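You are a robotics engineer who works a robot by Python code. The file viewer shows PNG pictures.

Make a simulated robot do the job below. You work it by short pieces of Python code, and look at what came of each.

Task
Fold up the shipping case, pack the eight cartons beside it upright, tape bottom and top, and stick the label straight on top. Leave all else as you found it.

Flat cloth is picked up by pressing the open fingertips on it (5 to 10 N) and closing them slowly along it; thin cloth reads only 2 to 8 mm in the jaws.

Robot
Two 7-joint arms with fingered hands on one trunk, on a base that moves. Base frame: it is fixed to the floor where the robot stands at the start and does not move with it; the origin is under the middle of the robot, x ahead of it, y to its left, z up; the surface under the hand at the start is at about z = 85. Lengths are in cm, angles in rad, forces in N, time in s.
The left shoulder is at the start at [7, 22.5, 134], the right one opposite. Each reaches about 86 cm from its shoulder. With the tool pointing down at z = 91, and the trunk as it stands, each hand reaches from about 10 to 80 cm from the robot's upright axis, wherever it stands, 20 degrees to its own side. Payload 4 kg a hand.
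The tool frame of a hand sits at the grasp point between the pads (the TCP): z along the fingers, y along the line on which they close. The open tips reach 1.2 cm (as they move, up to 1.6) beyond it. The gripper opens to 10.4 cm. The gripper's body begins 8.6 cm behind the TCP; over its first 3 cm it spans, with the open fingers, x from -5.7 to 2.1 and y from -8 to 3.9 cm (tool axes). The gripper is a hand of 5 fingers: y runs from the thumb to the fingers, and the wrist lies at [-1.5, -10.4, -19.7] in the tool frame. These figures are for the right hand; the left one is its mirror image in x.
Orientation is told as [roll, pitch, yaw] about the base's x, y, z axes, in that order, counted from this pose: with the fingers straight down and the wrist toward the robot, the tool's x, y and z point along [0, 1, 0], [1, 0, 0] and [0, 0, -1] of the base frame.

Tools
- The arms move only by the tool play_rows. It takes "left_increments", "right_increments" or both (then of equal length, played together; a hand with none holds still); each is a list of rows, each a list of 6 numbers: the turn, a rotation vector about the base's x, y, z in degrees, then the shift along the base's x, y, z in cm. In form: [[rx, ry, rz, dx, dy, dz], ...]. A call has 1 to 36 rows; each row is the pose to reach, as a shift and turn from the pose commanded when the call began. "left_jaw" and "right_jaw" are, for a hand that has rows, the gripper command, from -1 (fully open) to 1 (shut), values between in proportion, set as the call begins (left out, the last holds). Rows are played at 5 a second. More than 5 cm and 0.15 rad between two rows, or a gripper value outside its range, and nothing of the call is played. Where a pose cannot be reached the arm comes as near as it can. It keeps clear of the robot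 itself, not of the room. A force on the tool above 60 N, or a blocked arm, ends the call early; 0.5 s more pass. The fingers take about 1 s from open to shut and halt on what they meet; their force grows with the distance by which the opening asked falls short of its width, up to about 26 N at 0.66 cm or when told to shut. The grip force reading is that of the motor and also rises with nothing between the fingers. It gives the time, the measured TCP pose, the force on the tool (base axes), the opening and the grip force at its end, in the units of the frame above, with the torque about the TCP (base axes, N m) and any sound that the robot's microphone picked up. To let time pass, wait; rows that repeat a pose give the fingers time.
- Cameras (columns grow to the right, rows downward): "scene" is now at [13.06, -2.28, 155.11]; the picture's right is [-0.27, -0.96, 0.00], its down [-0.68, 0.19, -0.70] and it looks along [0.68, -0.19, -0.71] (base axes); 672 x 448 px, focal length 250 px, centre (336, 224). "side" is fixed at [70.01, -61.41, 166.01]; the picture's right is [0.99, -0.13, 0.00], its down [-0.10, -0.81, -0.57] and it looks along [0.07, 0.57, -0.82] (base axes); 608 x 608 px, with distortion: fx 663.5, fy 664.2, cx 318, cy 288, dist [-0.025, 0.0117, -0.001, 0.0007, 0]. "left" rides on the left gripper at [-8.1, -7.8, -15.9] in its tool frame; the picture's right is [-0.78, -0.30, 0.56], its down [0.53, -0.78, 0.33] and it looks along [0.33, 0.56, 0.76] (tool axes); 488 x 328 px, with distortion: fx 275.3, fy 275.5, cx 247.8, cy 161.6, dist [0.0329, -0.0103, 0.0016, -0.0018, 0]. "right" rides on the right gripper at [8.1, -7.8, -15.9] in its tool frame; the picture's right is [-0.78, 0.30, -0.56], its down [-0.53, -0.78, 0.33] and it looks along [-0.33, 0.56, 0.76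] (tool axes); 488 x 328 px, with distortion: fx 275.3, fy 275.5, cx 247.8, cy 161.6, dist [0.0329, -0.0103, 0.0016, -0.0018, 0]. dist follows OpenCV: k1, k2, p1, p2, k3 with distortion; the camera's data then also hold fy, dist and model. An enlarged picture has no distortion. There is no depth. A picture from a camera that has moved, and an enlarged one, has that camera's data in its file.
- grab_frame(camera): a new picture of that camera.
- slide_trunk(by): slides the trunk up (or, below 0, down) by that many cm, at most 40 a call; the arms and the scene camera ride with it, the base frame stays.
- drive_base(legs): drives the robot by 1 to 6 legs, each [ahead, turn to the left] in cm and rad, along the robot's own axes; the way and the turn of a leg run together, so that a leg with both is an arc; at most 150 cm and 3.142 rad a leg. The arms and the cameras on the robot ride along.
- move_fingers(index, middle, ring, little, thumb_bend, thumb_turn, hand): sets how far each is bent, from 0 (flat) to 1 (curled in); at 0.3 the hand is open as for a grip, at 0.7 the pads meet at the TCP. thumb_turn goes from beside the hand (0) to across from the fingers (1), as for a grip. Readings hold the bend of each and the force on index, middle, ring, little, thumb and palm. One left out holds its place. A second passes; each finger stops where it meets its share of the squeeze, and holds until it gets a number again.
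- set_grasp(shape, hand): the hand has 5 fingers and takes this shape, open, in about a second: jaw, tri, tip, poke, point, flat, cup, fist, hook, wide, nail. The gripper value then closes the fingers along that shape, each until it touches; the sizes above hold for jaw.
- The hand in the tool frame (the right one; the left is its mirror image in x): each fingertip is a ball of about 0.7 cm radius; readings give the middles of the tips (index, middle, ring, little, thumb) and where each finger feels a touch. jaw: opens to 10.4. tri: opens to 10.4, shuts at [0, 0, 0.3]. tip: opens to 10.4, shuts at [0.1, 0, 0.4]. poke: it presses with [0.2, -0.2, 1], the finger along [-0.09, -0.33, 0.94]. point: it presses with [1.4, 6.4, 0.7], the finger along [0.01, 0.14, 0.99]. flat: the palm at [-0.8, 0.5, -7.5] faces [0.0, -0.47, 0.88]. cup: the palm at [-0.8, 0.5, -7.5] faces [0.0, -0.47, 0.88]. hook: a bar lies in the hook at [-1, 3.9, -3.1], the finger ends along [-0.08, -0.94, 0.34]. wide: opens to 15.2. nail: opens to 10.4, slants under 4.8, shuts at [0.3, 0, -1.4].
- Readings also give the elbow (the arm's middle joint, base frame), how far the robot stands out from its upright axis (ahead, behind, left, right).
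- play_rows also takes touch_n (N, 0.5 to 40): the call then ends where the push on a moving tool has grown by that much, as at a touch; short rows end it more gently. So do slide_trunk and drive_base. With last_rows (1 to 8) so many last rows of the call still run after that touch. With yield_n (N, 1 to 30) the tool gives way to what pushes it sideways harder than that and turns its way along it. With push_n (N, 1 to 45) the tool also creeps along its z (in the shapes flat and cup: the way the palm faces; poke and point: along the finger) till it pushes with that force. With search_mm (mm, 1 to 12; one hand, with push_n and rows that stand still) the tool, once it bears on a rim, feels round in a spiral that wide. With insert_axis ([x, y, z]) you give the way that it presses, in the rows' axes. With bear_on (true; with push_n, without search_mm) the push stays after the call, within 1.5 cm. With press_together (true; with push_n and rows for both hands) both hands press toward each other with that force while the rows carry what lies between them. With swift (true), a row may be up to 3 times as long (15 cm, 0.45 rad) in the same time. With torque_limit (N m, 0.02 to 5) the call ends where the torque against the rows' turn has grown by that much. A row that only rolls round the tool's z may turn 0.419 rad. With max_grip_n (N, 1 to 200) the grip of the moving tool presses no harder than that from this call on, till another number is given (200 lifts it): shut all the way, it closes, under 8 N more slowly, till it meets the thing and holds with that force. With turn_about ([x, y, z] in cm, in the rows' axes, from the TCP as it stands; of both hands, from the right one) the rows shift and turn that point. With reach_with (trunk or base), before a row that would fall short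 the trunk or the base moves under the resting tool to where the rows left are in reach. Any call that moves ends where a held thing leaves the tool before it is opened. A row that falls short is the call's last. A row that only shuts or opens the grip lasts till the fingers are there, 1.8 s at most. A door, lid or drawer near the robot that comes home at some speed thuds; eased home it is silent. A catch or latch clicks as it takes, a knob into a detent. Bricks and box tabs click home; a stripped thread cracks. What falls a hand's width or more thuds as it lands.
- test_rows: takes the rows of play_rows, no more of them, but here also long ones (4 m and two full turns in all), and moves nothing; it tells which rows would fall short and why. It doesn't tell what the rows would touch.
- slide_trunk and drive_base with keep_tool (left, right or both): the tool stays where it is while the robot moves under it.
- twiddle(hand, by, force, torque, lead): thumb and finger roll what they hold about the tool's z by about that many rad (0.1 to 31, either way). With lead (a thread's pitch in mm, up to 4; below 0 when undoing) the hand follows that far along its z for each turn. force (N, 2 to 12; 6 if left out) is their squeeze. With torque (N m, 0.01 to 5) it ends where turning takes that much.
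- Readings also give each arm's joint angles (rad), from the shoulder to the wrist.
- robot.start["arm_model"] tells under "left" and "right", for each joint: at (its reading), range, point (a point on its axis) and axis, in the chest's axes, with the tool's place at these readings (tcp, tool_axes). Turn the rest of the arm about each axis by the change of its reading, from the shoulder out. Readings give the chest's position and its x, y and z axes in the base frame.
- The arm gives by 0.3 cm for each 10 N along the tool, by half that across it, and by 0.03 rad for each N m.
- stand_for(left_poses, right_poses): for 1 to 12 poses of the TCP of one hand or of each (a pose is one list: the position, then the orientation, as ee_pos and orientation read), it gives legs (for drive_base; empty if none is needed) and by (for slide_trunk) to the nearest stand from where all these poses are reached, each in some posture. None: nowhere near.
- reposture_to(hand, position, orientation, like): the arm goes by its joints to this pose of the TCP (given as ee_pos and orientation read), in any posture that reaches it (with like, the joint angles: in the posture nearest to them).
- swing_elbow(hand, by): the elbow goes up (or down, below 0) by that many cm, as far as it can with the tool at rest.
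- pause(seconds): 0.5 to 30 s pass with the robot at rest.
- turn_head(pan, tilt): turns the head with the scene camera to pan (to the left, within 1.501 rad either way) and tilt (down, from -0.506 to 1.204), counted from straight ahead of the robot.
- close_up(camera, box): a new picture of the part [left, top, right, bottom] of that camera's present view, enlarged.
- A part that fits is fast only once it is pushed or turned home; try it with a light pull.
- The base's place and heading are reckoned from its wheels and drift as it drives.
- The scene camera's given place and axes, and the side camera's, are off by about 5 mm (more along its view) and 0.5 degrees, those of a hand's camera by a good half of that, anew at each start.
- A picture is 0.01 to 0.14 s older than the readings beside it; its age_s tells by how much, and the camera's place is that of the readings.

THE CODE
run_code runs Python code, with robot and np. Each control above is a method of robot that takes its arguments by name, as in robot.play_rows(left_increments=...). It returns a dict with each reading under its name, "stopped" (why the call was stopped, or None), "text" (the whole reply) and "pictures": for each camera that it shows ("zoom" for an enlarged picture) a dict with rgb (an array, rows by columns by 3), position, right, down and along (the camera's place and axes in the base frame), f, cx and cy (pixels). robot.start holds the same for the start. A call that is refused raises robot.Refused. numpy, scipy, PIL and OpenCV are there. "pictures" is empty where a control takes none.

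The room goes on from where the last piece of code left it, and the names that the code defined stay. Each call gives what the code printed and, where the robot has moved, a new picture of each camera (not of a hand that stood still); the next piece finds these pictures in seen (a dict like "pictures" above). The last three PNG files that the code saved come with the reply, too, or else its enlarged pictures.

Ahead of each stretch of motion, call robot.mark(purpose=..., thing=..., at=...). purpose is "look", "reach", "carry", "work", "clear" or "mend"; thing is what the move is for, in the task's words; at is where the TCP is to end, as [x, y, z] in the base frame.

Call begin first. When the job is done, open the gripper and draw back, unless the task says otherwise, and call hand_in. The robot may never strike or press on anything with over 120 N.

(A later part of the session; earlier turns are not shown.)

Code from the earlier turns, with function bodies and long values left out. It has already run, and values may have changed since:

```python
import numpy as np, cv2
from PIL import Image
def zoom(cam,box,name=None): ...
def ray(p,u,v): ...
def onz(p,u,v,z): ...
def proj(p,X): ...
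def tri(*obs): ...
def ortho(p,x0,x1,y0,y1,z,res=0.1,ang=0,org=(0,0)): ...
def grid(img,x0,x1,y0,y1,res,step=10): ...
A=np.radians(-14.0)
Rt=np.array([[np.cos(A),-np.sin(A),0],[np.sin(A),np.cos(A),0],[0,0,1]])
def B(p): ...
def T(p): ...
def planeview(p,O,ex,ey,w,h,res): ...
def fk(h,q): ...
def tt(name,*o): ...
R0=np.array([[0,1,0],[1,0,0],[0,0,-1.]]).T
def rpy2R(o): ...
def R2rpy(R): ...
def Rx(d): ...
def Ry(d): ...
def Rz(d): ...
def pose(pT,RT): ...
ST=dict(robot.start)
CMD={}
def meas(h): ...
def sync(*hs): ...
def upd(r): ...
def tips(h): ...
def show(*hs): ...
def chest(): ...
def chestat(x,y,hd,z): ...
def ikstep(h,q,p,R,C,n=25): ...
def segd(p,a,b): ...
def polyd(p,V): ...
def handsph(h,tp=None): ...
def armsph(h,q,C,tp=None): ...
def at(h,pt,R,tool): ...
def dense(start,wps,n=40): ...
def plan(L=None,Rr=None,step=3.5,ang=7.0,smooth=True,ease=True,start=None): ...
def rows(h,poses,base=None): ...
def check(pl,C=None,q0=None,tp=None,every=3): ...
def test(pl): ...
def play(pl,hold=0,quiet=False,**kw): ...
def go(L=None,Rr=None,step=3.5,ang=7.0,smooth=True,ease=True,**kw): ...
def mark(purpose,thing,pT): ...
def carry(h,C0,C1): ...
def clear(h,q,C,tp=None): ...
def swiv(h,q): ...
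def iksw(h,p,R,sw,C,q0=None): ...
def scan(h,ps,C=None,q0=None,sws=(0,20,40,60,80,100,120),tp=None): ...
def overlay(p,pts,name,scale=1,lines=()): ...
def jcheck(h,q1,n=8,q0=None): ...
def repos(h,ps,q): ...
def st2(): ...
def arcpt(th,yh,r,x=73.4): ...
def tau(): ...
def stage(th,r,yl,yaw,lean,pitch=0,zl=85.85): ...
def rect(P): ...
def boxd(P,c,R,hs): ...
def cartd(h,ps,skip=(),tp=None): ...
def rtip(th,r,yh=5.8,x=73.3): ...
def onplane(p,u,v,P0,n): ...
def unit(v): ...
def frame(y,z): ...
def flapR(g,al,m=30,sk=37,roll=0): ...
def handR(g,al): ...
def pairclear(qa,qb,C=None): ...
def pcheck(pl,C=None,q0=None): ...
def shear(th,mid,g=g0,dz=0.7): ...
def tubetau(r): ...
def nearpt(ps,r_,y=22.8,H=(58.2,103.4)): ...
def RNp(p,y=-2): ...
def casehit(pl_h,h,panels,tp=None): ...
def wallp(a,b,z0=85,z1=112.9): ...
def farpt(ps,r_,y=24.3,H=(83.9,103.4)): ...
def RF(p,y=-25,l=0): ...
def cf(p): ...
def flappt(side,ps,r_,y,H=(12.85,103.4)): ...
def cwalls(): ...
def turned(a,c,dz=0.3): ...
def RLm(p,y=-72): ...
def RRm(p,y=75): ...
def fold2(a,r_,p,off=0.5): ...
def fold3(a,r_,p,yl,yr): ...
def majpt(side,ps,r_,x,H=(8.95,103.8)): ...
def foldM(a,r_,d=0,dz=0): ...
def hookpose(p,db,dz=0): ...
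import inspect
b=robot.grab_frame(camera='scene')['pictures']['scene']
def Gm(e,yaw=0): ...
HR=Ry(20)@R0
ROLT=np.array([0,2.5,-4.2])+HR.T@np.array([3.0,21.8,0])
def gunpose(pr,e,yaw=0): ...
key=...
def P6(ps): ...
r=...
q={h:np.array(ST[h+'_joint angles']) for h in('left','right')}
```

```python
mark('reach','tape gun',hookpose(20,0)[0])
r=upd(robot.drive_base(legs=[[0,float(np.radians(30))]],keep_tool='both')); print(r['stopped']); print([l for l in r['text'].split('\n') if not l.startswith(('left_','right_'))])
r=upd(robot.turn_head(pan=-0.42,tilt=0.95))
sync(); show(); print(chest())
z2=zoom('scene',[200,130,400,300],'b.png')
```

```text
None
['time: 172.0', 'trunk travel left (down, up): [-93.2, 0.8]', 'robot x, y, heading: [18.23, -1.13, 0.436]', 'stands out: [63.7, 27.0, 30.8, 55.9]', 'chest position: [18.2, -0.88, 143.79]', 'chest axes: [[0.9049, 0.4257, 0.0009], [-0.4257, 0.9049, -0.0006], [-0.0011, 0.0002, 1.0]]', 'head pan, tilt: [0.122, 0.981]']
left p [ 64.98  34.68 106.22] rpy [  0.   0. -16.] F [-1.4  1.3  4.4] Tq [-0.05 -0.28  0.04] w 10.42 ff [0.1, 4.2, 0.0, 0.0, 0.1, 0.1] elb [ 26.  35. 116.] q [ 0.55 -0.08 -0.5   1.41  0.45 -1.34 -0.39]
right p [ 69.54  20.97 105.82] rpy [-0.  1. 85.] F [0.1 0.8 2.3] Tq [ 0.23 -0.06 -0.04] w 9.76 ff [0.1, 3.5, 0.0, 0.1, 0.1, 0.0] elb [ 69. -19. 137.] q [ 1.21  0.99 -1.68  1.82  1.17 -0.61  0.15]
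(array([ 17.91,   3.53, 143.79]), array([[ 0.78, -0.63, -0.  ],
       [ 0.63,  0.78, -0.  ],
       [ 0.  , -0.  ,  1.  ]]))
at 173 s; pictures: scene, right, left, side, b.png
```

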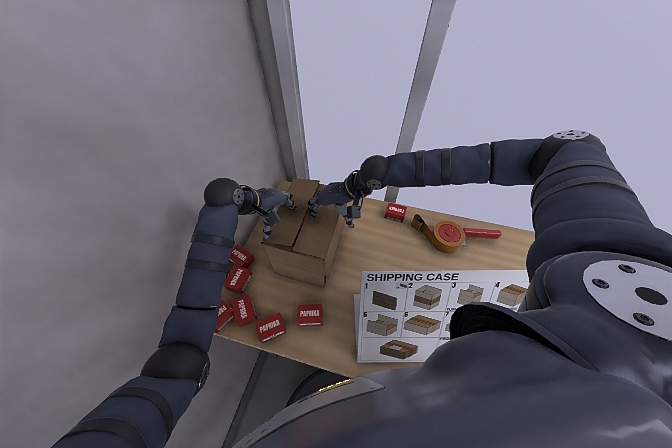

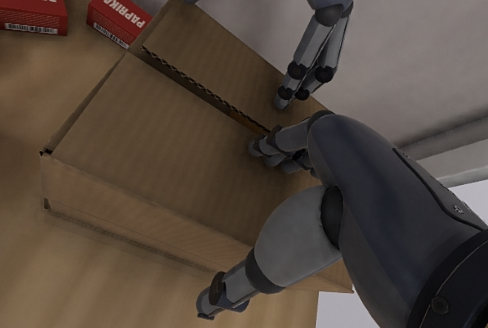

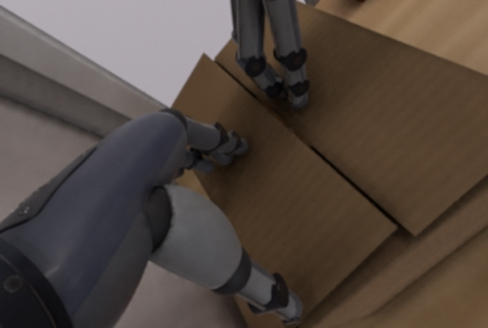

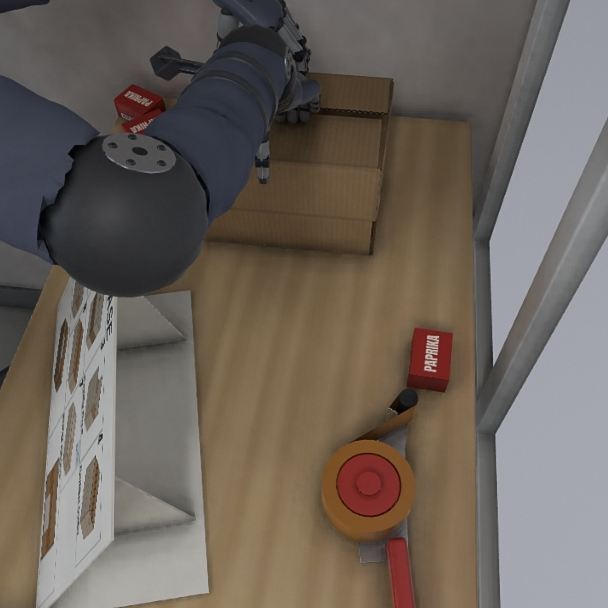

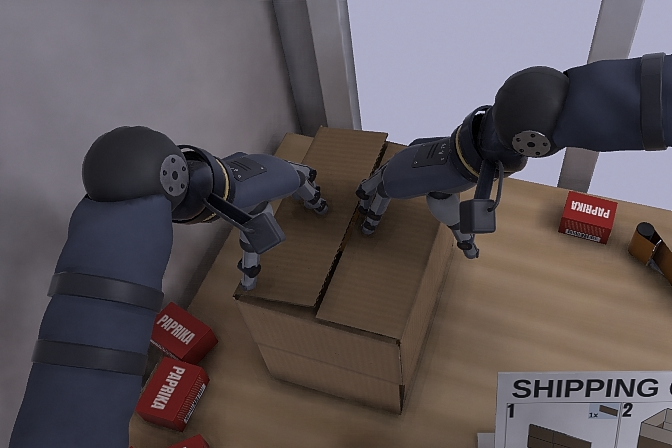

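```python
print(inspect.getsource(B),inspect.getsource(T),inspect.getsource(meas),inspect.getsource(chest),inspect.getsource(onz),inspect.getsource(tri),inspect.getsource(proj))
b2=robot.grab_frame(camera='scene')['pictures']['scene']
def oT(p,x0,x1,y0,y1,z,res=0.1): return ortho(p,x0,x1,y0,y1,z,res,A)
def shiftof(p1,p2,x,y,z,w=6):
    i1=cv2.cvtColor(oT(p1,x-w,x+w,y-w,y+w,z,0.05),cv2.COLOR_RGB2GRAY).astype(np.float32)
    i2=cv2.cvtColor(oT(p2,x-w-2,x+w+2,y-w-2,y+w+2,z,0.05),cv2.COLOR_RGB2GRAY).astype(np.float32)
    m=cv2.matchTemplate(i2,i1,cv2.TM_CCOEFF_NORMED); _,v,_,l=cv2.minMaxLoc(m)
    return np.array([-(l[1]-40)*0.05,-(l[0]-40)*0.05]),v
LM={'c7':(92.7,2,89),'hub':(85.7,-16.9,90.4),'c6':(47.5,21.6,89),'c5':(42,29,89),'sign':(52,7,109),'handle':(90.5,-31,89.4)}
for k,(x,y,z) in LM.items(): print(k,shiftof(b,b2,x,y,z,5))
```

```text
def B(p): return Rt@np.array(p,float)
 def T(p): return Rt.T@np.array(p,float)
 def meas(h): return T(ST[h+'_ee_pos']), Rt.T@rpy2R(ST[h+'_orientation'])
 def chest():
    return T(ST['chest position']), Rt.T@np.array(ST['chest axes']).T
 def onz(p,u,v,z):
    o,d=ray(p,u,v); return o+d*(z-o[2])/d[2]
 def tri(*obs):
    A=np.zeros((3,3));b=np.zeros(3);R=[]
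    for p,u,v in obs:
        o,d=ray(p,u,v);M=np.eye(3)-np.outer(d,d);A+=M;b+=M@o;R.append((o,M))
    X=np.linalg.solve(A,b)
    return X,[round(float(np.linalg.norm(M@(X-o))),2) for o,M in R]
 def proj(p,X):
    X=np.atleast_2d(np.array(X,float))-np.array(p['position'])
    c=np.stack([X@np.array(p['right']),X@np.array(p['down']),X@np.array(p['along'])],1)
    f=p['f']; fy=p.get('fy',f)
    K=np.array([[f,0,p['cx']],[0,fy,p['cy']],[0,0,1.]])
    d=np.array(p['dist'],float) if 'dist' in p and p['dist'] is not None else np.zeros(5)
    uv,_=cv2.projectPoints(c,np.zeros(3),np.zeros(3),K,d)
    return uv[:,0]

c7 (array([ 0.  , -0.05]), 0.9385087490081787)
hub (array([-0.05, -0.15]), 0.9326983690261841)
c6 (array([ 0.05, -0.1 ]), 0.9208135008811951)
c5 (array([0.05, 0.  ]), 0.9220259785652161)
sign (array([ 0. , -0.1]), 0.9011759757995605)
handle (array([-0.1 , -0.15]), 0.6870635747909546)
at 173 s; pictures: none, as the robot has not moved
```

```python
zs=zoom('scene',[250,170,370,290]); zl=robot.grab_frame(camera='left')['pictures']['left']; zr=robot.grab_frame(camera='right')['pictures']['right']; zd=zoom('side',[190,60,400,270])
ims=[grid(oT(p,52,88,14,44,104.6,0.05),52,88,14,44,0.05,2) for p in (zs,zl,zr,zd)]
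Image.fromarray(np.hstack(ims[:2])).save('a.png'); Image.fromarray(np.hstack(ims[2:])).save('b.png')
print(tips('left').round(2)); print(tips('right').round(2))
```

```text
[[ 70.47  32.55 105.9 ]
 [ 71.03  34.1  105.75]
 [ 71.45  35.82 106.17]
 [ 71.76  37.23 108.13]
 [ 59.14  36.26 106.12]]
[[ 69.42  26.6  105.44]
 [ 71.14  26.71 105.33]
 [ 72.72  26.72 105.72]
 [ 74.32  26.35 107.68]
 [ 69.08  14.96 105.69]]
at 173 s; pictures: a.png, b.png
```

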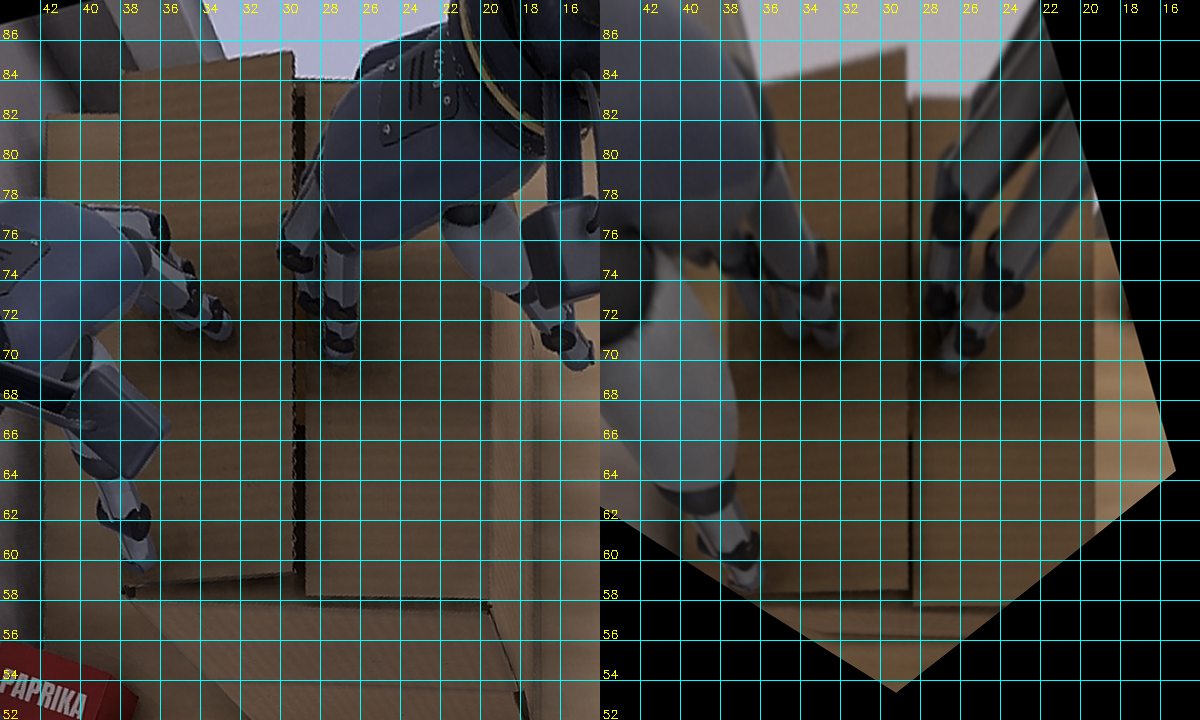

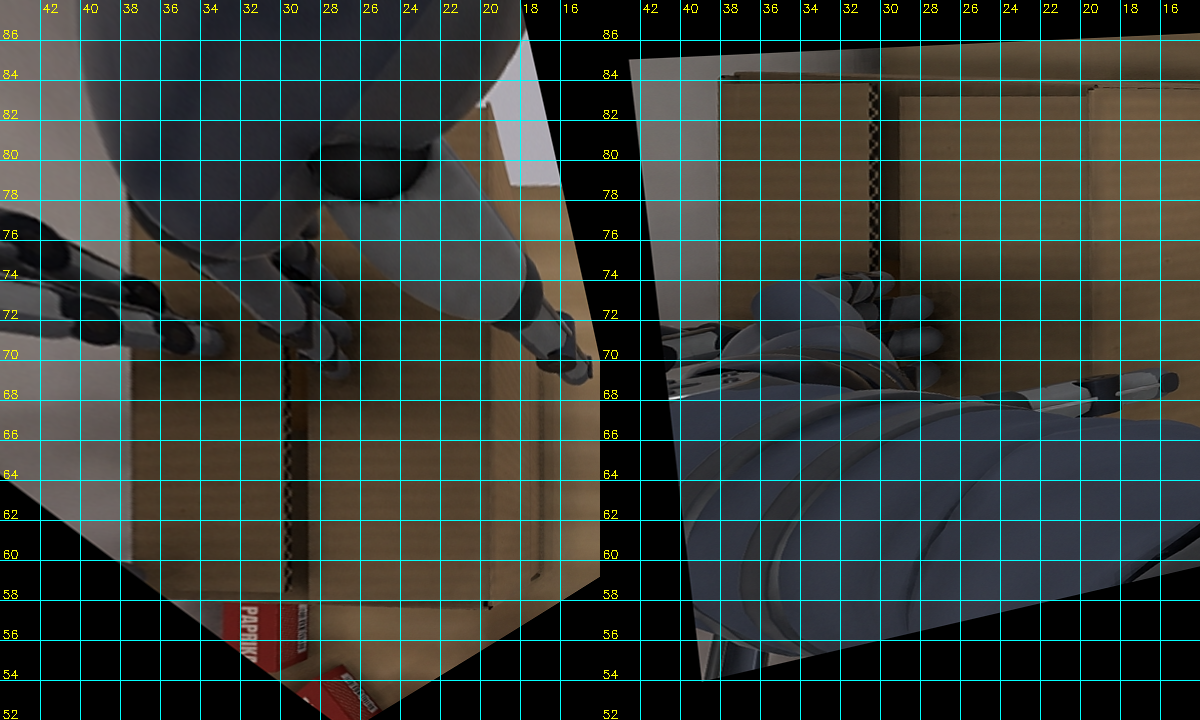

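```python
MID6=np.array([1.08,4.9,0.68]); TH6=np.array([0,-4.92,0.55]); IDX6=np.array([-0.6,4.85,0.62])
Rl=Rz(1)@Ry(1.5)@R0
l1=at('left',(71.0,33.8,105.4),Rl,MID6); print('thumb',l1[0]+Rl@TH6,'index',l1[0]+Rl@IDX6)
pr,Rr_=CMD['right']; r1=(pr+[5.0,-0.6,-0.15],Rr_)
pl=plan([l1],[r1],step=1.5,ang=5); pcheck(pl); test(pl)
mark('work','shipping case bottom flaps',l1[0])
r=play(pl,hold=1,left_jaw=-0.6)
print(tips('left').round(2)); print(tips('right').round(2)); print(ST['left_fingertips'])
def look4(x0=52,x1=88,y0=14,y1=44,z=104.5,cams=('scene','left','right','side')):
    P={'scene':lambda:zoom('scene',[250,170,370,290]),'side':lambda:zoom('side',[190,60,400,270]),'left':lambda:robot.grab_frame(camera='left')['pictures']['left'],'right':lambda:robot.grab_frame(camera='right')['pictures']['right']}
    ims=[grid(oT(P[c](),x0,x1,y0,y1,z,0.05),x0,x1,y0,y1,0.05,2) for c in cams]
    Image.fromarray(np.hstack(ims[:2])).save('a.png')
    if len(ims)>2: Image.fromarray(np.hstack(ims[2:])).save('b.png')
look4()
```

```text
thumb [ 61.21  32.55 105.79] index [ 70.98  32.12 105.46]
arms apart [(4.5, 27, 28), (4.5, 27, 27), (4.7, 27, 27), (4.9, 27, 27), (5.1, 27, 27)]
TEST: every row is in reach
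["left joints allow a turn about the tool's z of: [1.396, -0.524]", "right joints allow a turn about the tool's z of: [0.0, -2.618]"]
left p [ 65.89  32.58 106.02] rpy [-0.  2.  1.] F [-0.9  0.9  4. ] Tq [ 0.08 -0.22  0.09] w 8.28 ff [0.5, 3.7, 0.1, 0.0, 0.0, 0.0] elb [ 26.  36. 118.] q [ 0.62 -0.03 -0.74  1.43  0.33 -1.29  0.13]
right p [ 74.56  20.44 105.79] rpy [-0.  1. 86.] F [-1.4 -0.8  3.7] Tq [ 0.18 -0.03  0.08] w 9.79 ff [0.0, 3.3, 0.0, 0.0, 0.0, 0.0] elb [ 69. -18. 137.] q [ 1.24  0.98 -1.67  1.66  1.43 -0.59 -0.14]
[[ 70.87  32.06 105.45]
 [ 70.54  33.75 105.46]
 [ 70.66  35.43 105.87]
 [ 70.85  37.06 107.38]
 [ 61.01  32.45 105.8 ]]
[[ 74.42  26.08 105.41]
 [ 76.14  26.19 105.3 ]
 [ 77.72  26.2  105.69]
 [ 79.32  25.84 107.65]
 [ 74.05  14.49 105.67]]
[[-0.61, 4.99, 0.43], [1.08, 4.69, 0.43], [2.76, 4.83, 0.01], [4.38, 5.01, -1.51], [-0.03, -4.87, 0.36]]
at 175 s; pictures: scene, right, left, side, a.png, b.png
```

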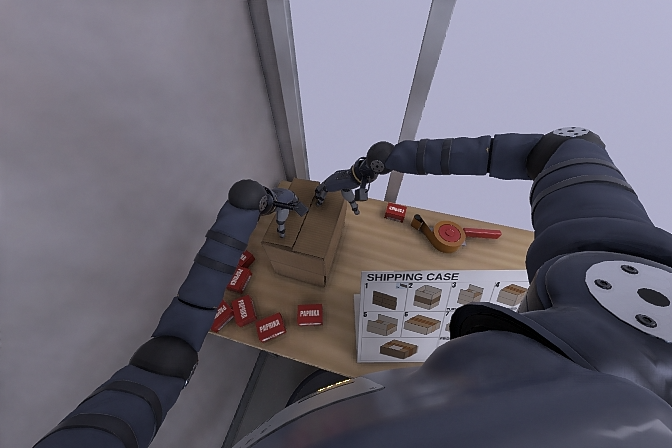

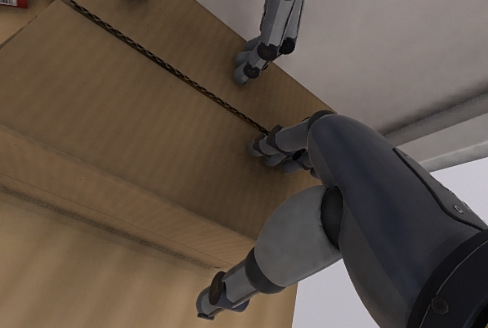

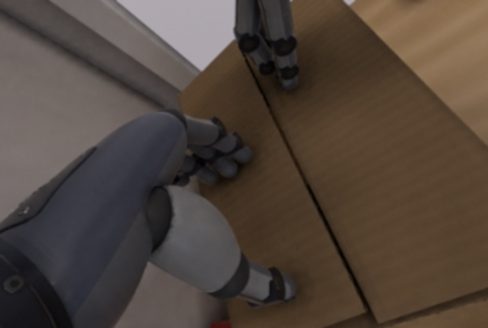

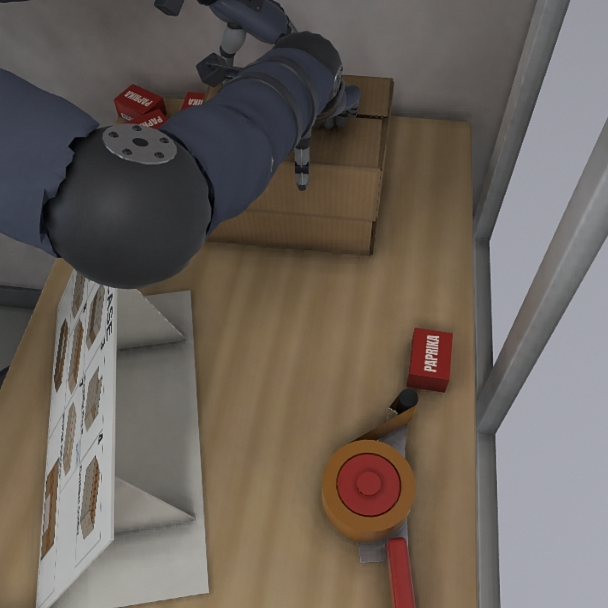

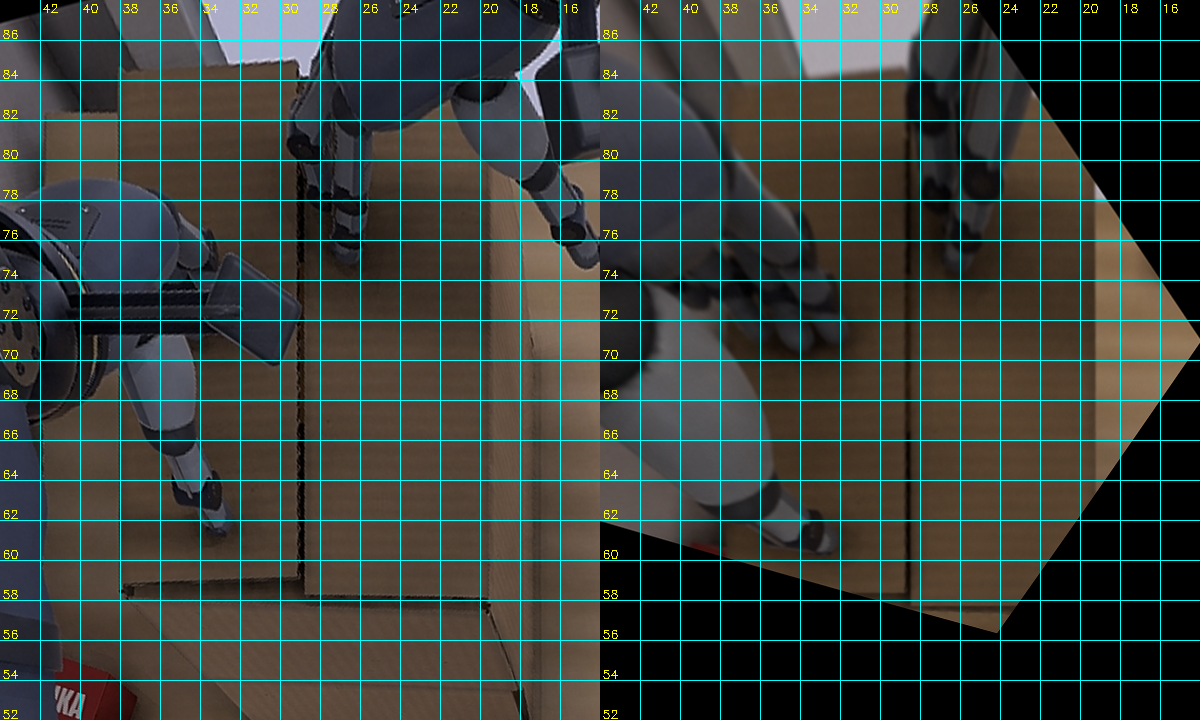

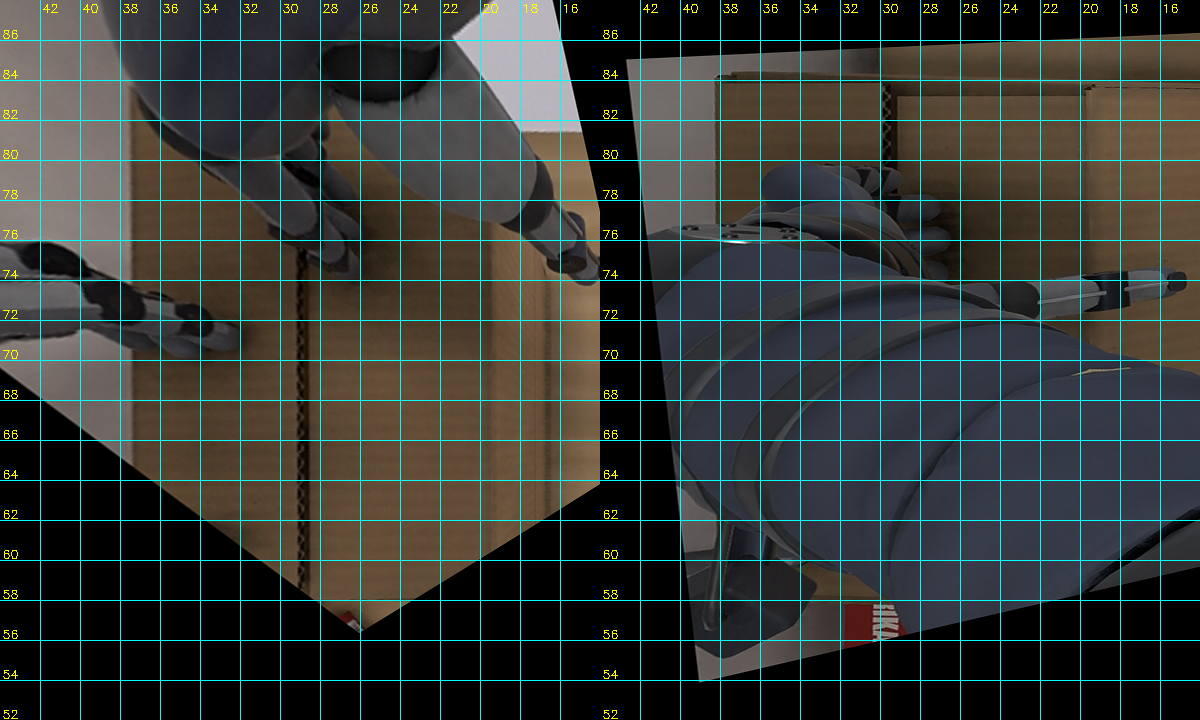

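```python
TH6=np.array([0,-4.89,0.36]); MID6=np.array([1.08,4.85,0.5]); IDX6=np.array([-0.6,4.8,0.43])
def lhold(yaw,pit,z=105.1,xy=(61.0,32.45)): return at('left',(*xy,z),Rz(yaw)@Ry(pit)@R0,TH6)
W=[lhold(0,-2.5,105.3),lhold(-8,-6,105.15),lhold(-28,-6,105.15),lhold(-45,-4.5,105.12),lhold(-48,-0.8,105.05)]
for w in W: print((w[0]+w[1]@IDX6).round(2),(w[0]+w[1]@MID6).round(2))
pl=plan(W,None,step=1.5,ang=6); pl2=dict(pl,right=[CMD['right']]*len(pl['left'])); pcheck(pl2); test(pl); check(pl,every=4)
mark('work','shipping case bottom flaps',W[-1][0])
r=play(pl,hold=2); show('right')
print(tips('left').round(2)); print(ST['left_fingertips'])
look4()
```

```text
[ 70.68  31.85 105.65] [ 70.74  33.53 105.58]
[ 70.47  30.51 106.09] [ 70.76  32.17 106.03]
[ 69.23  27.39 106.09] [ 70.07  28.85 106.03]
[ 67.41  25.19 105.81] [ 68.64  26.34 105.74]
[ 67.04  24.85 105.12] [ 68.32  25.93 105.05]
arms apart [(5.4, 27, 27), (4.9, 27, 27), (4.3, 27, 27), (3.9, 27, 27), (3.6, 27, 27), (3.7, 27, 27), (3.9, 28, 27), (3.6, 29, 27), (3.5, 29, 27), (3.3, 30, 27), (3.0, 30, 27)]
TEST: every row is in reach
l 0 [ 66.  33. 106.] err 0.0 0.0 sign 16.0(18) wall 12.1(7) elb [ 25.  36. 117.] [ 0.6 -0.  -0.7  1.5  0.3 -1.2  0.1]
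l 4 [ 66.  31. 106.] err 0.0 0.0 sign 16.9(18) wall 9.7(7) elb [ 24.  39. 118.] [ 0.6  0.1 -0.8  1.5  0.7 -1.1 -0.3]
l 8 [ 65.  29. 106.] err 0.0 0.0 sign 19.5(18) wall 8.2(7) elb [ 26.  40. 120.] [ 0.7  0.1 -0.8  1.3  1.  -1.2 -0.7]
l 10 [ 64.  29. 105.] err 0.0 0.0 sign 19.7(18) wall 8.2(7) elb [ 28.  40. 121.] [ 0.8  0.  -0.9  1.3  1.  -1.3 -0.7]
["left joints allow a turn about the tool's z of: [1.047, -1.571]"]
left p [ 64.19  28.53 105.54] rpy [  0.  -0. -48.] F [-0.  -0.4  6.3] Tq [ 0.02 -0.04  0.17] w 8.23 ff [0.0, 3.7, 0.1, 0.1, 3.7, 0.1] elb [ 28.  41. 121.] q [ 0.79  0.07 -0.92  1.27  1.06 -1.24 -0.71]
right p [ 74.81  20.2  105.57] rpy [-0.  1. 85.] F [0.5 0.4 1.4] Tq [ 0.09  0.01 -0.04] w 9.76 ff [0.1, 1.5, 0.0, 0.0, 0.0, 0.0] elb [ 69. -18. 137.] q [ 1.23  0.98 -1.67  1.65  1.42 -0.59 -0.13]
[[ 66.97  24.5  105.13]
 [ 68.29  25.64 105.14]
 [ 69.47  26.8  105.56]
 [ 70.79  27.76 107.09]
 [ 60.7   32.18 105.18]]
[[-0.64, 4.85, 0.44], [1.1, 4.89, 0.43], [2.76, 4.83, 0.01], [4.38, 5.01, -1.51], [-0.13, -5.05, 0.32]]
at 178 s; pictures: scene, left, side, a.png, b.png
```

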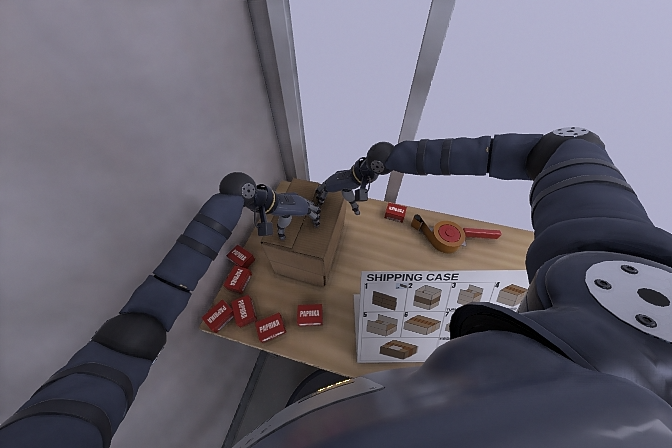

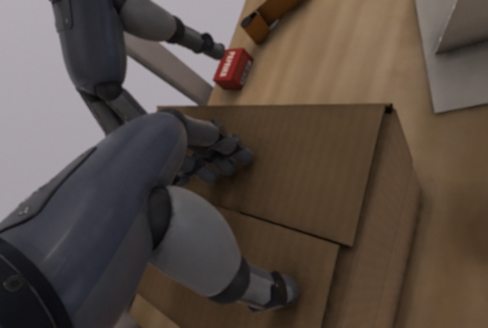

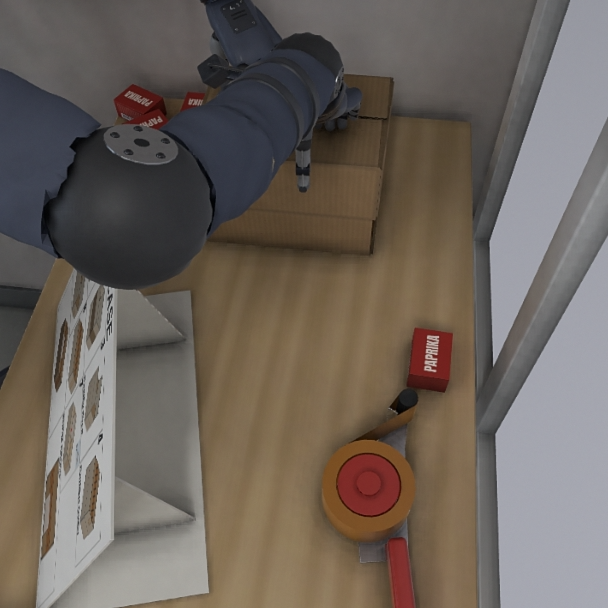

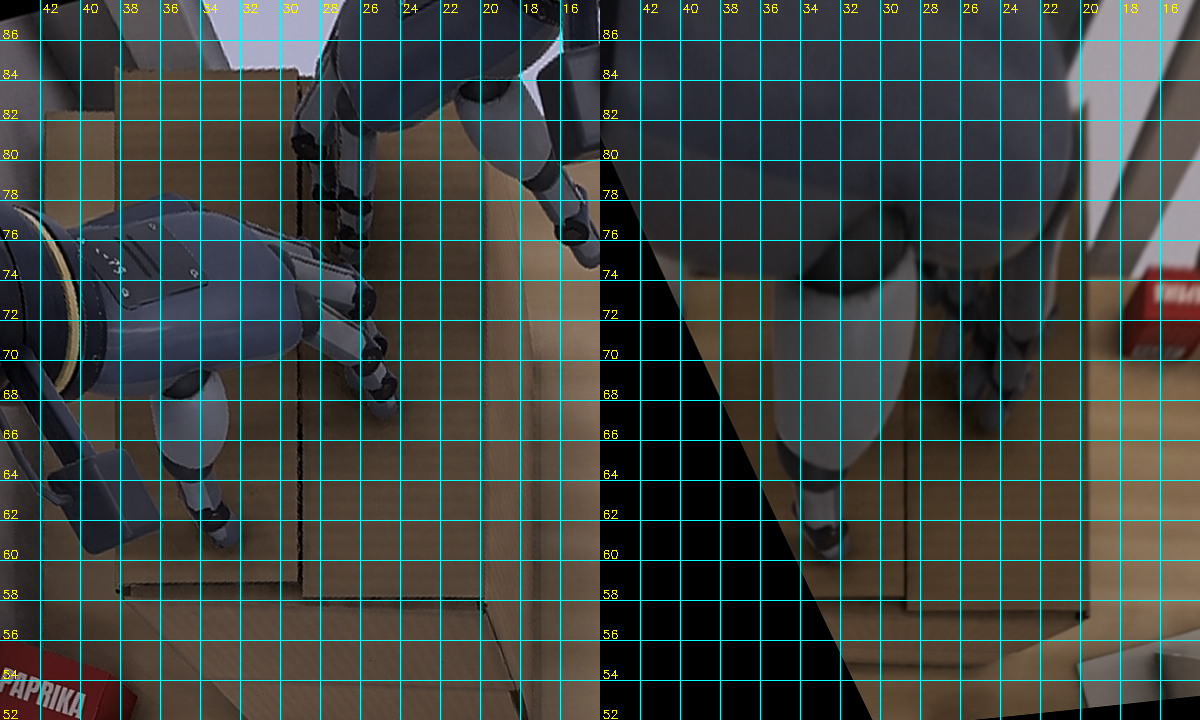

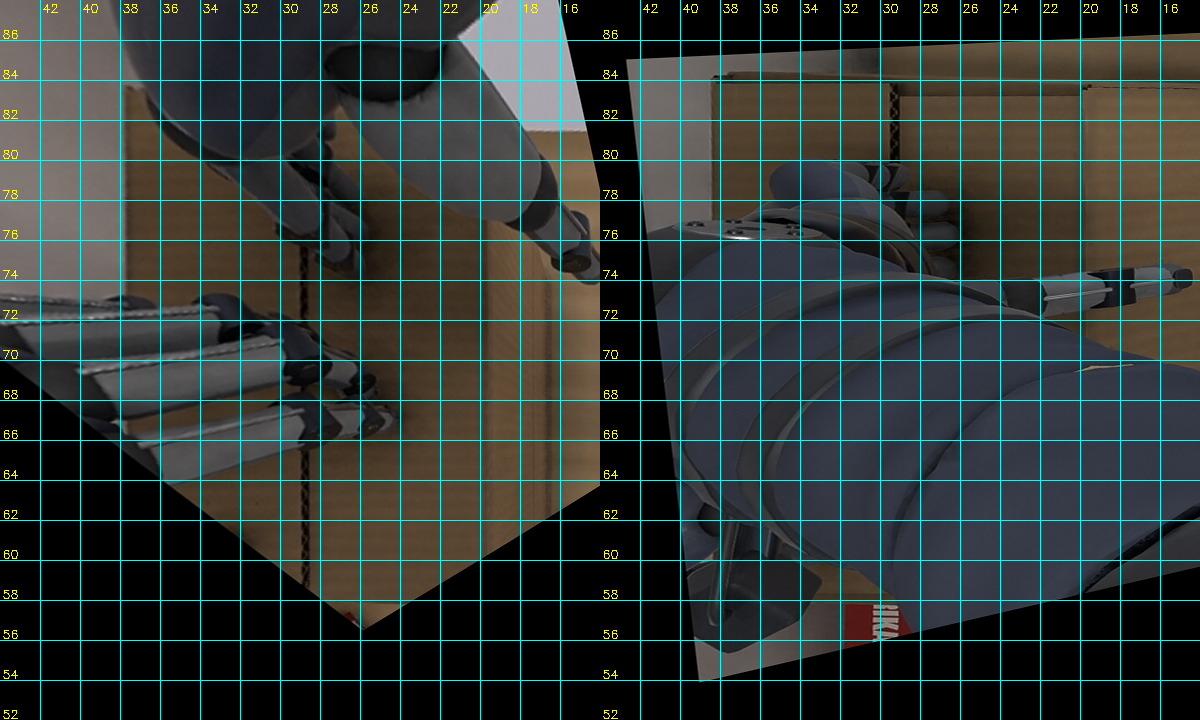

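```python
pr,Rr_=CMD['right']
hv=hookpose(20,3.0,8)
W=[(pr+[0.8,-2,3],Rz(82)@R0),(np.array([81,2,108.]),Rz(52)@Ry(6)@R0),(np.array([87,-19,101.]),Rz(20)@Ry(16)@R0),hv]
pl=plan(None,W,step=4.2,ang=8); print(len(pl['right']),hv[0]); check(pl,every=2); test(pl)
```

```text
15 [ 88.26 -27.75  94.32]
r 0 [ 75.  19. 108.] err 0.0 0.0 sign 14.9(18) wall 28.2(28) elb [ 68. -19. 138.] [ 1.3  1.  -1.7  1.7  1.4 -0.6 -0.1]
r 2 [ 77.  13. 109.] err 0.0 0.0 sign 15.9(18) wall 34.5(27) elb [ 67. -24. 139.] [ 1.3  1.2 -1.7  1.8  1.3 -0.6  0.1]
r 4 [ 80.   5. 108.] err 0.0 0.0 sign 16.6(18) wall 43.0(27) elb [ 64. -29. 141.] [ 1.2  1.4 -1.7  1.8  1.2 -0.6  0.3]
r 6 [ 82.  -2. 107.] err 0.0 0.0 sign 17.6(18) wall 51.1(27) elb [ 62. -32. 142.] [ 1.2  1.5 -1.7  1.8  1.3 -0.6  0.3]
r 8 [ 85. -10. 105.] err 0.0 0.0 sign 18.4(18) wall 57.1(18) elb [ 61. -33. 142.] [ 1.2  1.5 -1.7  1.6  1.4 -0.6  0.3]
r 10 [ 87. -17. 102.] err 0.0 0.0 sign 17.5(14) wall 58.0(0) elb [ 61. -33. 142.] [ 1.1  1.5 -1.8  1.5  1.5 -0.6  0.3]
r 12 [ 88. -23.  98.] err 0.0 0.0 sign 15.5(14) wall 58.0(0) elb [ 62. -32. 141.] [ 1.   1.5 -1.8  1.2  1.8 -0.5  0.1]
r 14 [ 88. -28.  94.] err 0.0 0.0 sign 13.3(13) wall 58.0(0) elb [ 63. -30. 138.] [ 0.9  1.3 -1.8  0.9  2.1 -0.5 -0.1]
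TEST: every row is in reach
at 178 s; pictures: scene, side
```

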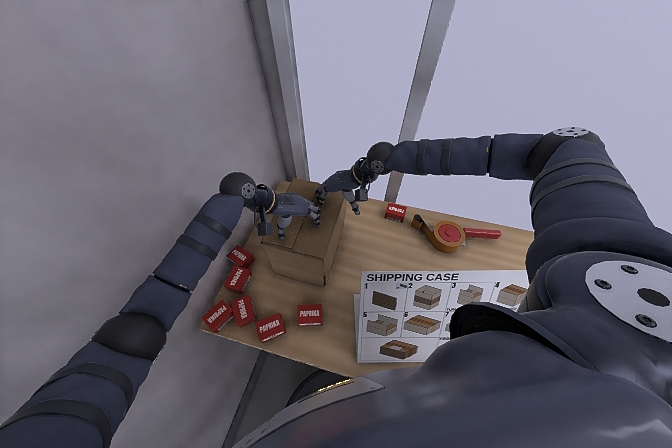

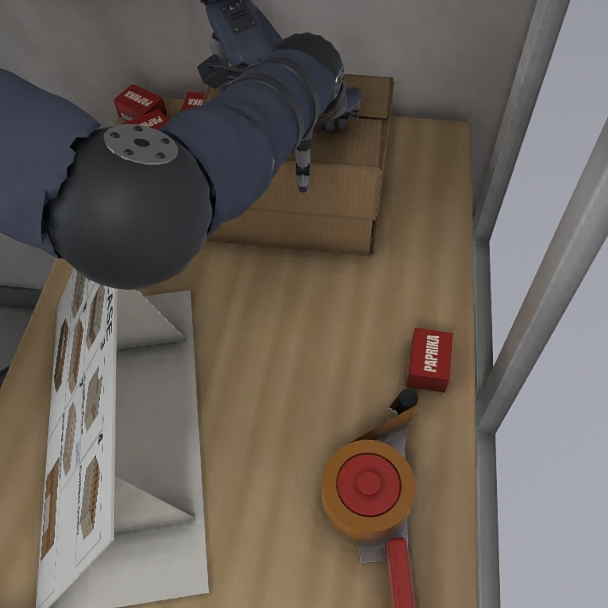

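```python
mark('reach','tape gun',hookpose(20,0)[0])
r=play(pl)
r=upd(robot.set_grasp(shape='hook',hand='right')); show()
print(ST['right_fingertips'],ST['right_bend']); print(tips('right').round(2)); print(chest()[0])
zh=robot.grab_frame(camera='right')['pictures']['right']
Image.fromarray(cv2.resize(zh['rgb'],None,fx=2.2,fy=2.2,interpolation=cv2.INTER_CUBIC)).save('a.png')
z2=zoom('scene',[400,170,540,270],'b.png'); z3=zoom('side',[300,440,468,608],'c.png')
```

```text
["right joints allow a turn about the tool's z of: [0.0, 0.0]"]
right p [ 88.35 -28.14  94.11] rpy [ 0. 20.  8.] F [-0.4 -0.2  0. ] Tq [ 0.02 -0.04 -0.01] w 9.79 ff [0.0, 0.1, 0.0, 0.0, 0.0, 0.0] elb [ 63. -30. 137.] q [ 0.85  1.34 -1.76  0.91  2.15 -0.5  -0.14]
left p [ 64.16  28.55 105.54] rpy [ -0.  -0. -48.] F [-0.9 -0.8  8.9] Tq [ 0.01  0.02 -0.08] w 8.18 ff [0.0, 3.4, 0.0, 0.1, 4.5, 0.0] elb [ 28.  41. 122.] q [ 0.79  0.07 -0.92  1.27  1.06 -1.24 -0.72]
right p [ 88.34 -28.11  94.1 ] rpy [ 0. 20.  8.] F [-0.1 -0.2  0.1] Tq [-0.01 -0.01  0.  ] w 4.0 ff [0.1, 0.0, 0.0, 0.0, 0.0, 0.0] elb [ 63. -30. 137.] q [ 0.85  1.34 -1.76  0.91  2.15 -0.5  -0.14]
[[0.88, 3.49, -1.43], [-0.99, 4.02, -0.82], [-2.92, 3.19, -1.52], [-4.73, 2.41, -2.92], [4.97, 5.05, -4.37]] [0.56, 0.48, 0.56, 0.64, 0.35, 0.14]
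[[ 91.94 -26.7   94.22]
 [ 92.49 -28.51  93.46]
 [ 92.24 -30.5   94.4 ]
 [ 92.26 -32.34  95.97]
 [ 93.82 -22.31  96.45]]
[ 17.97   3.42 143.91]
at 184 s; pictures: scene, right, side, a.png, b.png, c.png
```

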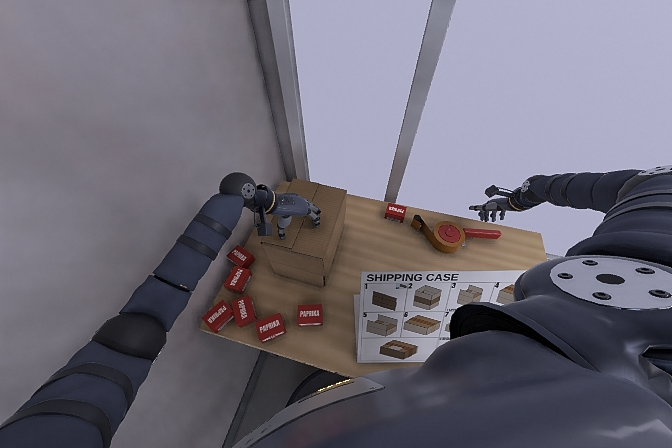

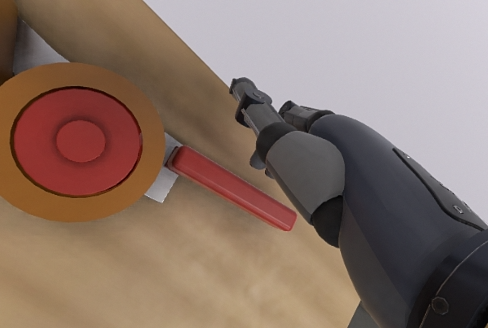

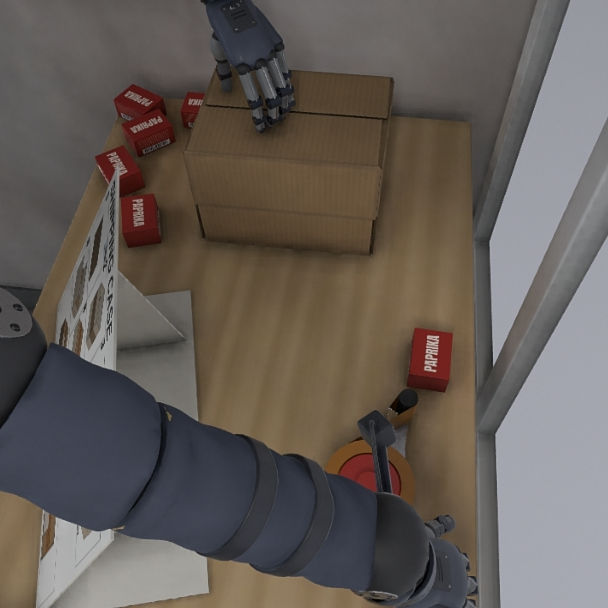

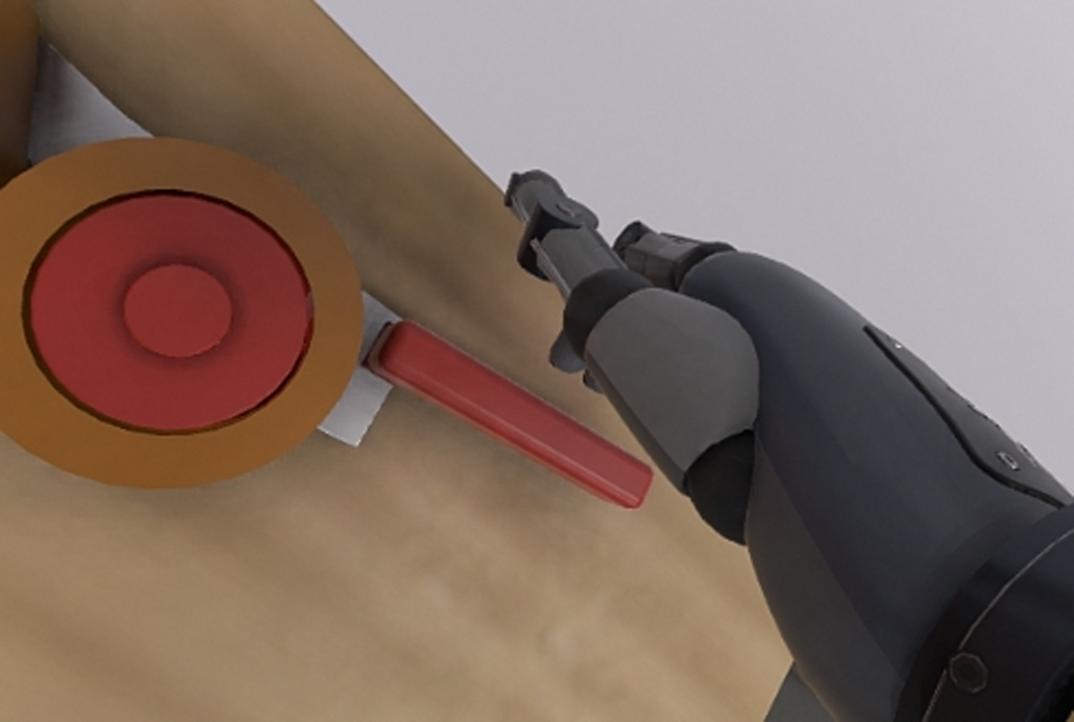

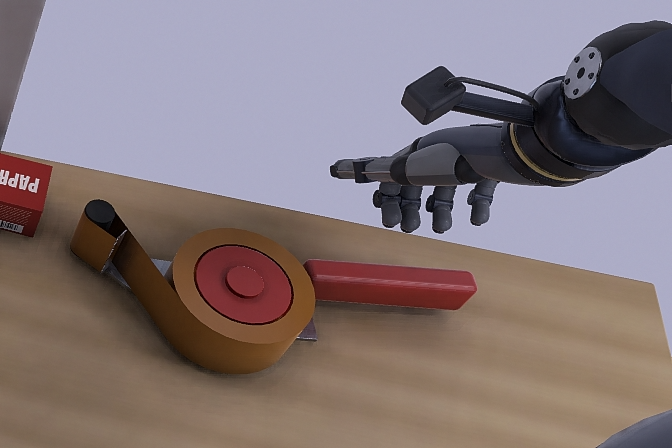

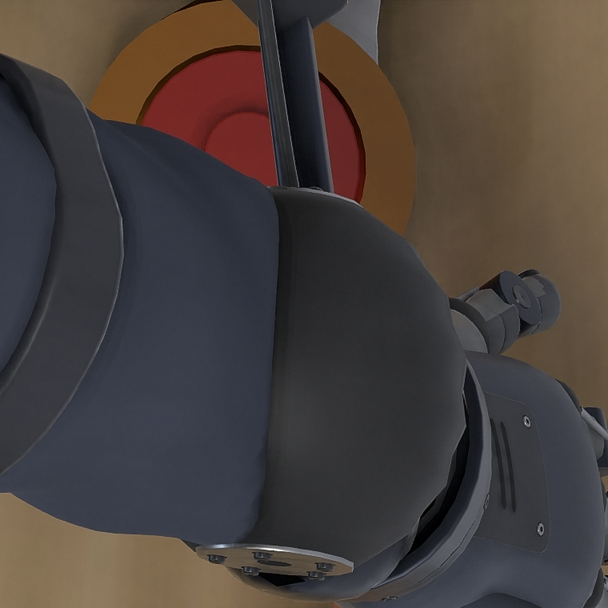

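```python
za=zoom('scene',[255,180,335,250],'a.png'); zb=zoom('side',[200,20,320,140],'b.png')
overlay(za,tips('left'),'a.png',1.6); overlay(zb,tips('left'),'b.png',1.6)
print(ST['left_bend'])
```

```text
[0.38, 0.38, 0.38, 0.38, 0.39, 0.99]
at 184 s; pictures: a.png, b.png
```

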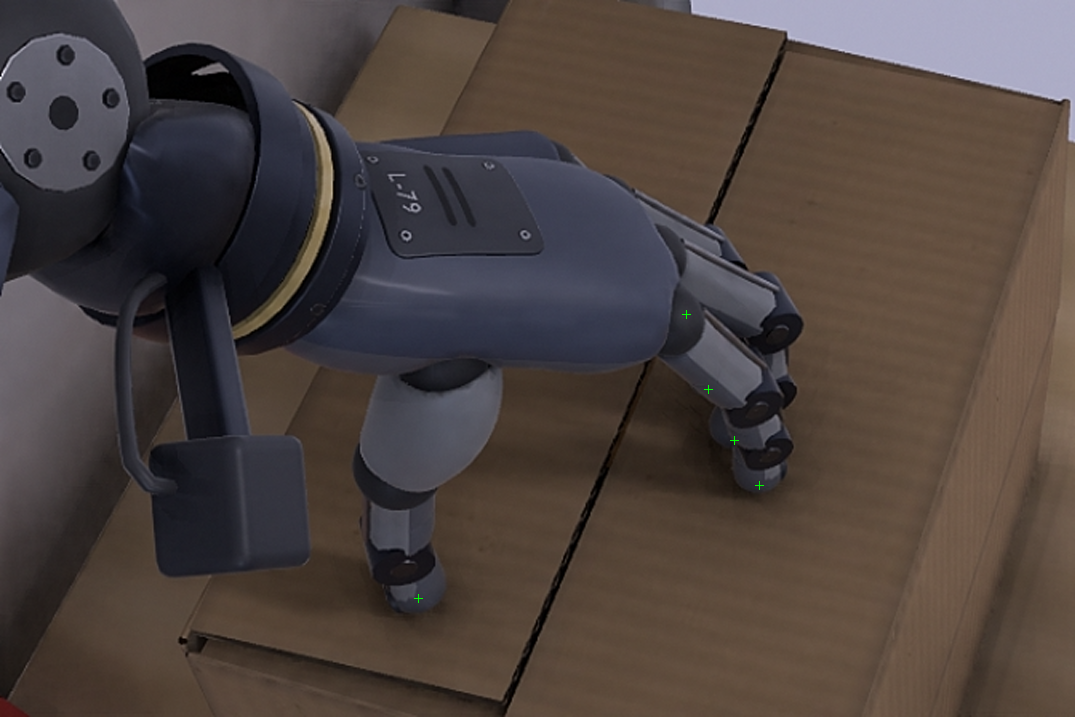

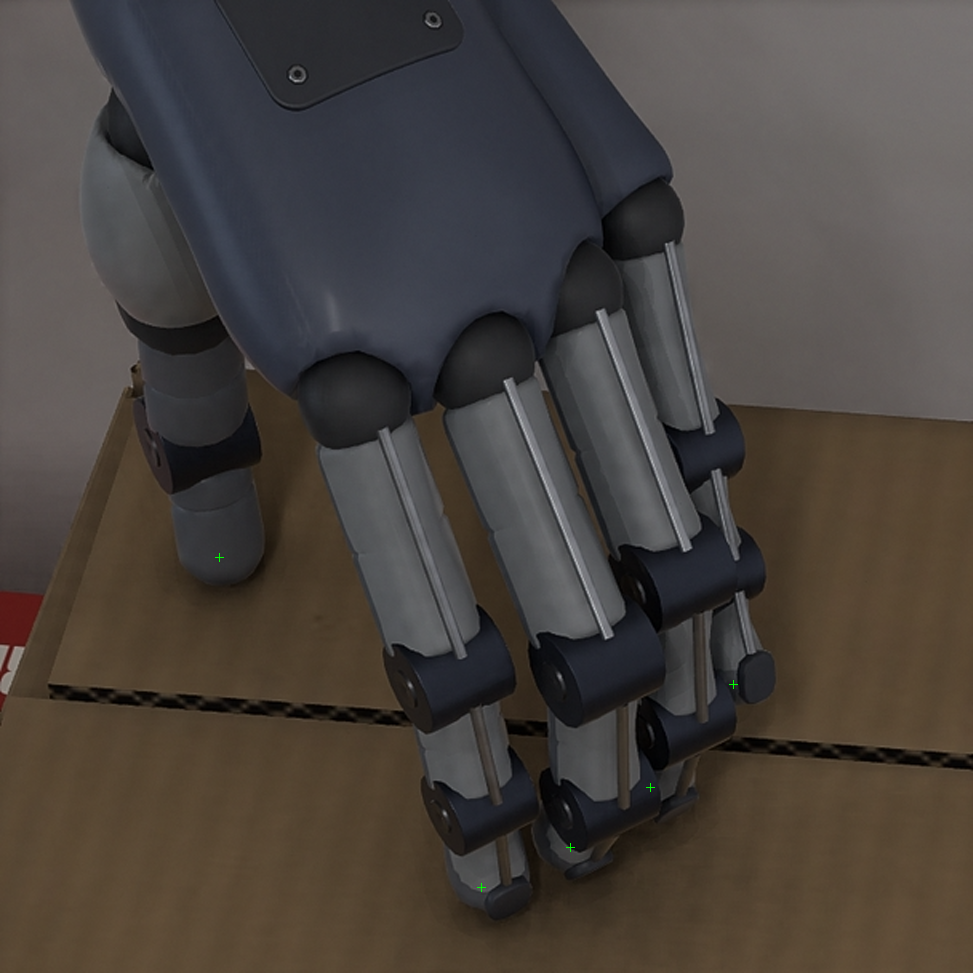

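```python
pl_,Rl_=meas('left')
def jt(n,ua,ub,off=np.zeros(3)):
    X,e=tri((za,ua[0]/1.6,ua[1]/1.6),(zb,ub[0]/1.6,ub[1]/1.6)); t=Rl_.T@(T(X)-pl_)-off; print(n,t.round(2),e); return t
t0=jt('itip',(760,468),(487,878)); off=t0-np.array(ST['left_fingertips'][0]); print('off',off.round(2))
for n,ua,ub in [('iMCP',(668,320),(355,410)),('iPIPside',(757,411),(404,686)),('iDIPside',(765,455),(440,815)),('mPIPside',(778,331),(553,682)),('mMCP',(650,258),(487,372)),('thIPside',(402,568),(152,443)),('thMP',(397,470),(182,320)),('thtip',(416,588),(218,543))]: jt(n,ua,ub,off)
```

```text
itip [-0.52  5.04  0.06] [0.11, 0.11]
off [ 0.12  0.19 -0.38]
iMCP [-1.03  2.78 -7.72] [0.15, 0.15]
iPIPside [-1.7   4.56 -3.78] [0.05, 0.05]
iDIPside [-1.38  4.77 -1.19] [0.09, 0.09]
mPIPside [ 0.2   6.08 -4.04] [0.11, 0.11]
mMCP [ 1.11  3.17 -7.7 ] [0.1, 0.1]
thIPside [-0.85 -5.28 -1.97] [0.05, 0.05]
thMP [-0.18 -4.55 -4.76] [0.24, 0.24]
thtip [-0.01 -5.02  0.34] [0.04, 0.04]
at 184 s; pictures: none, as the robot has not moved
```

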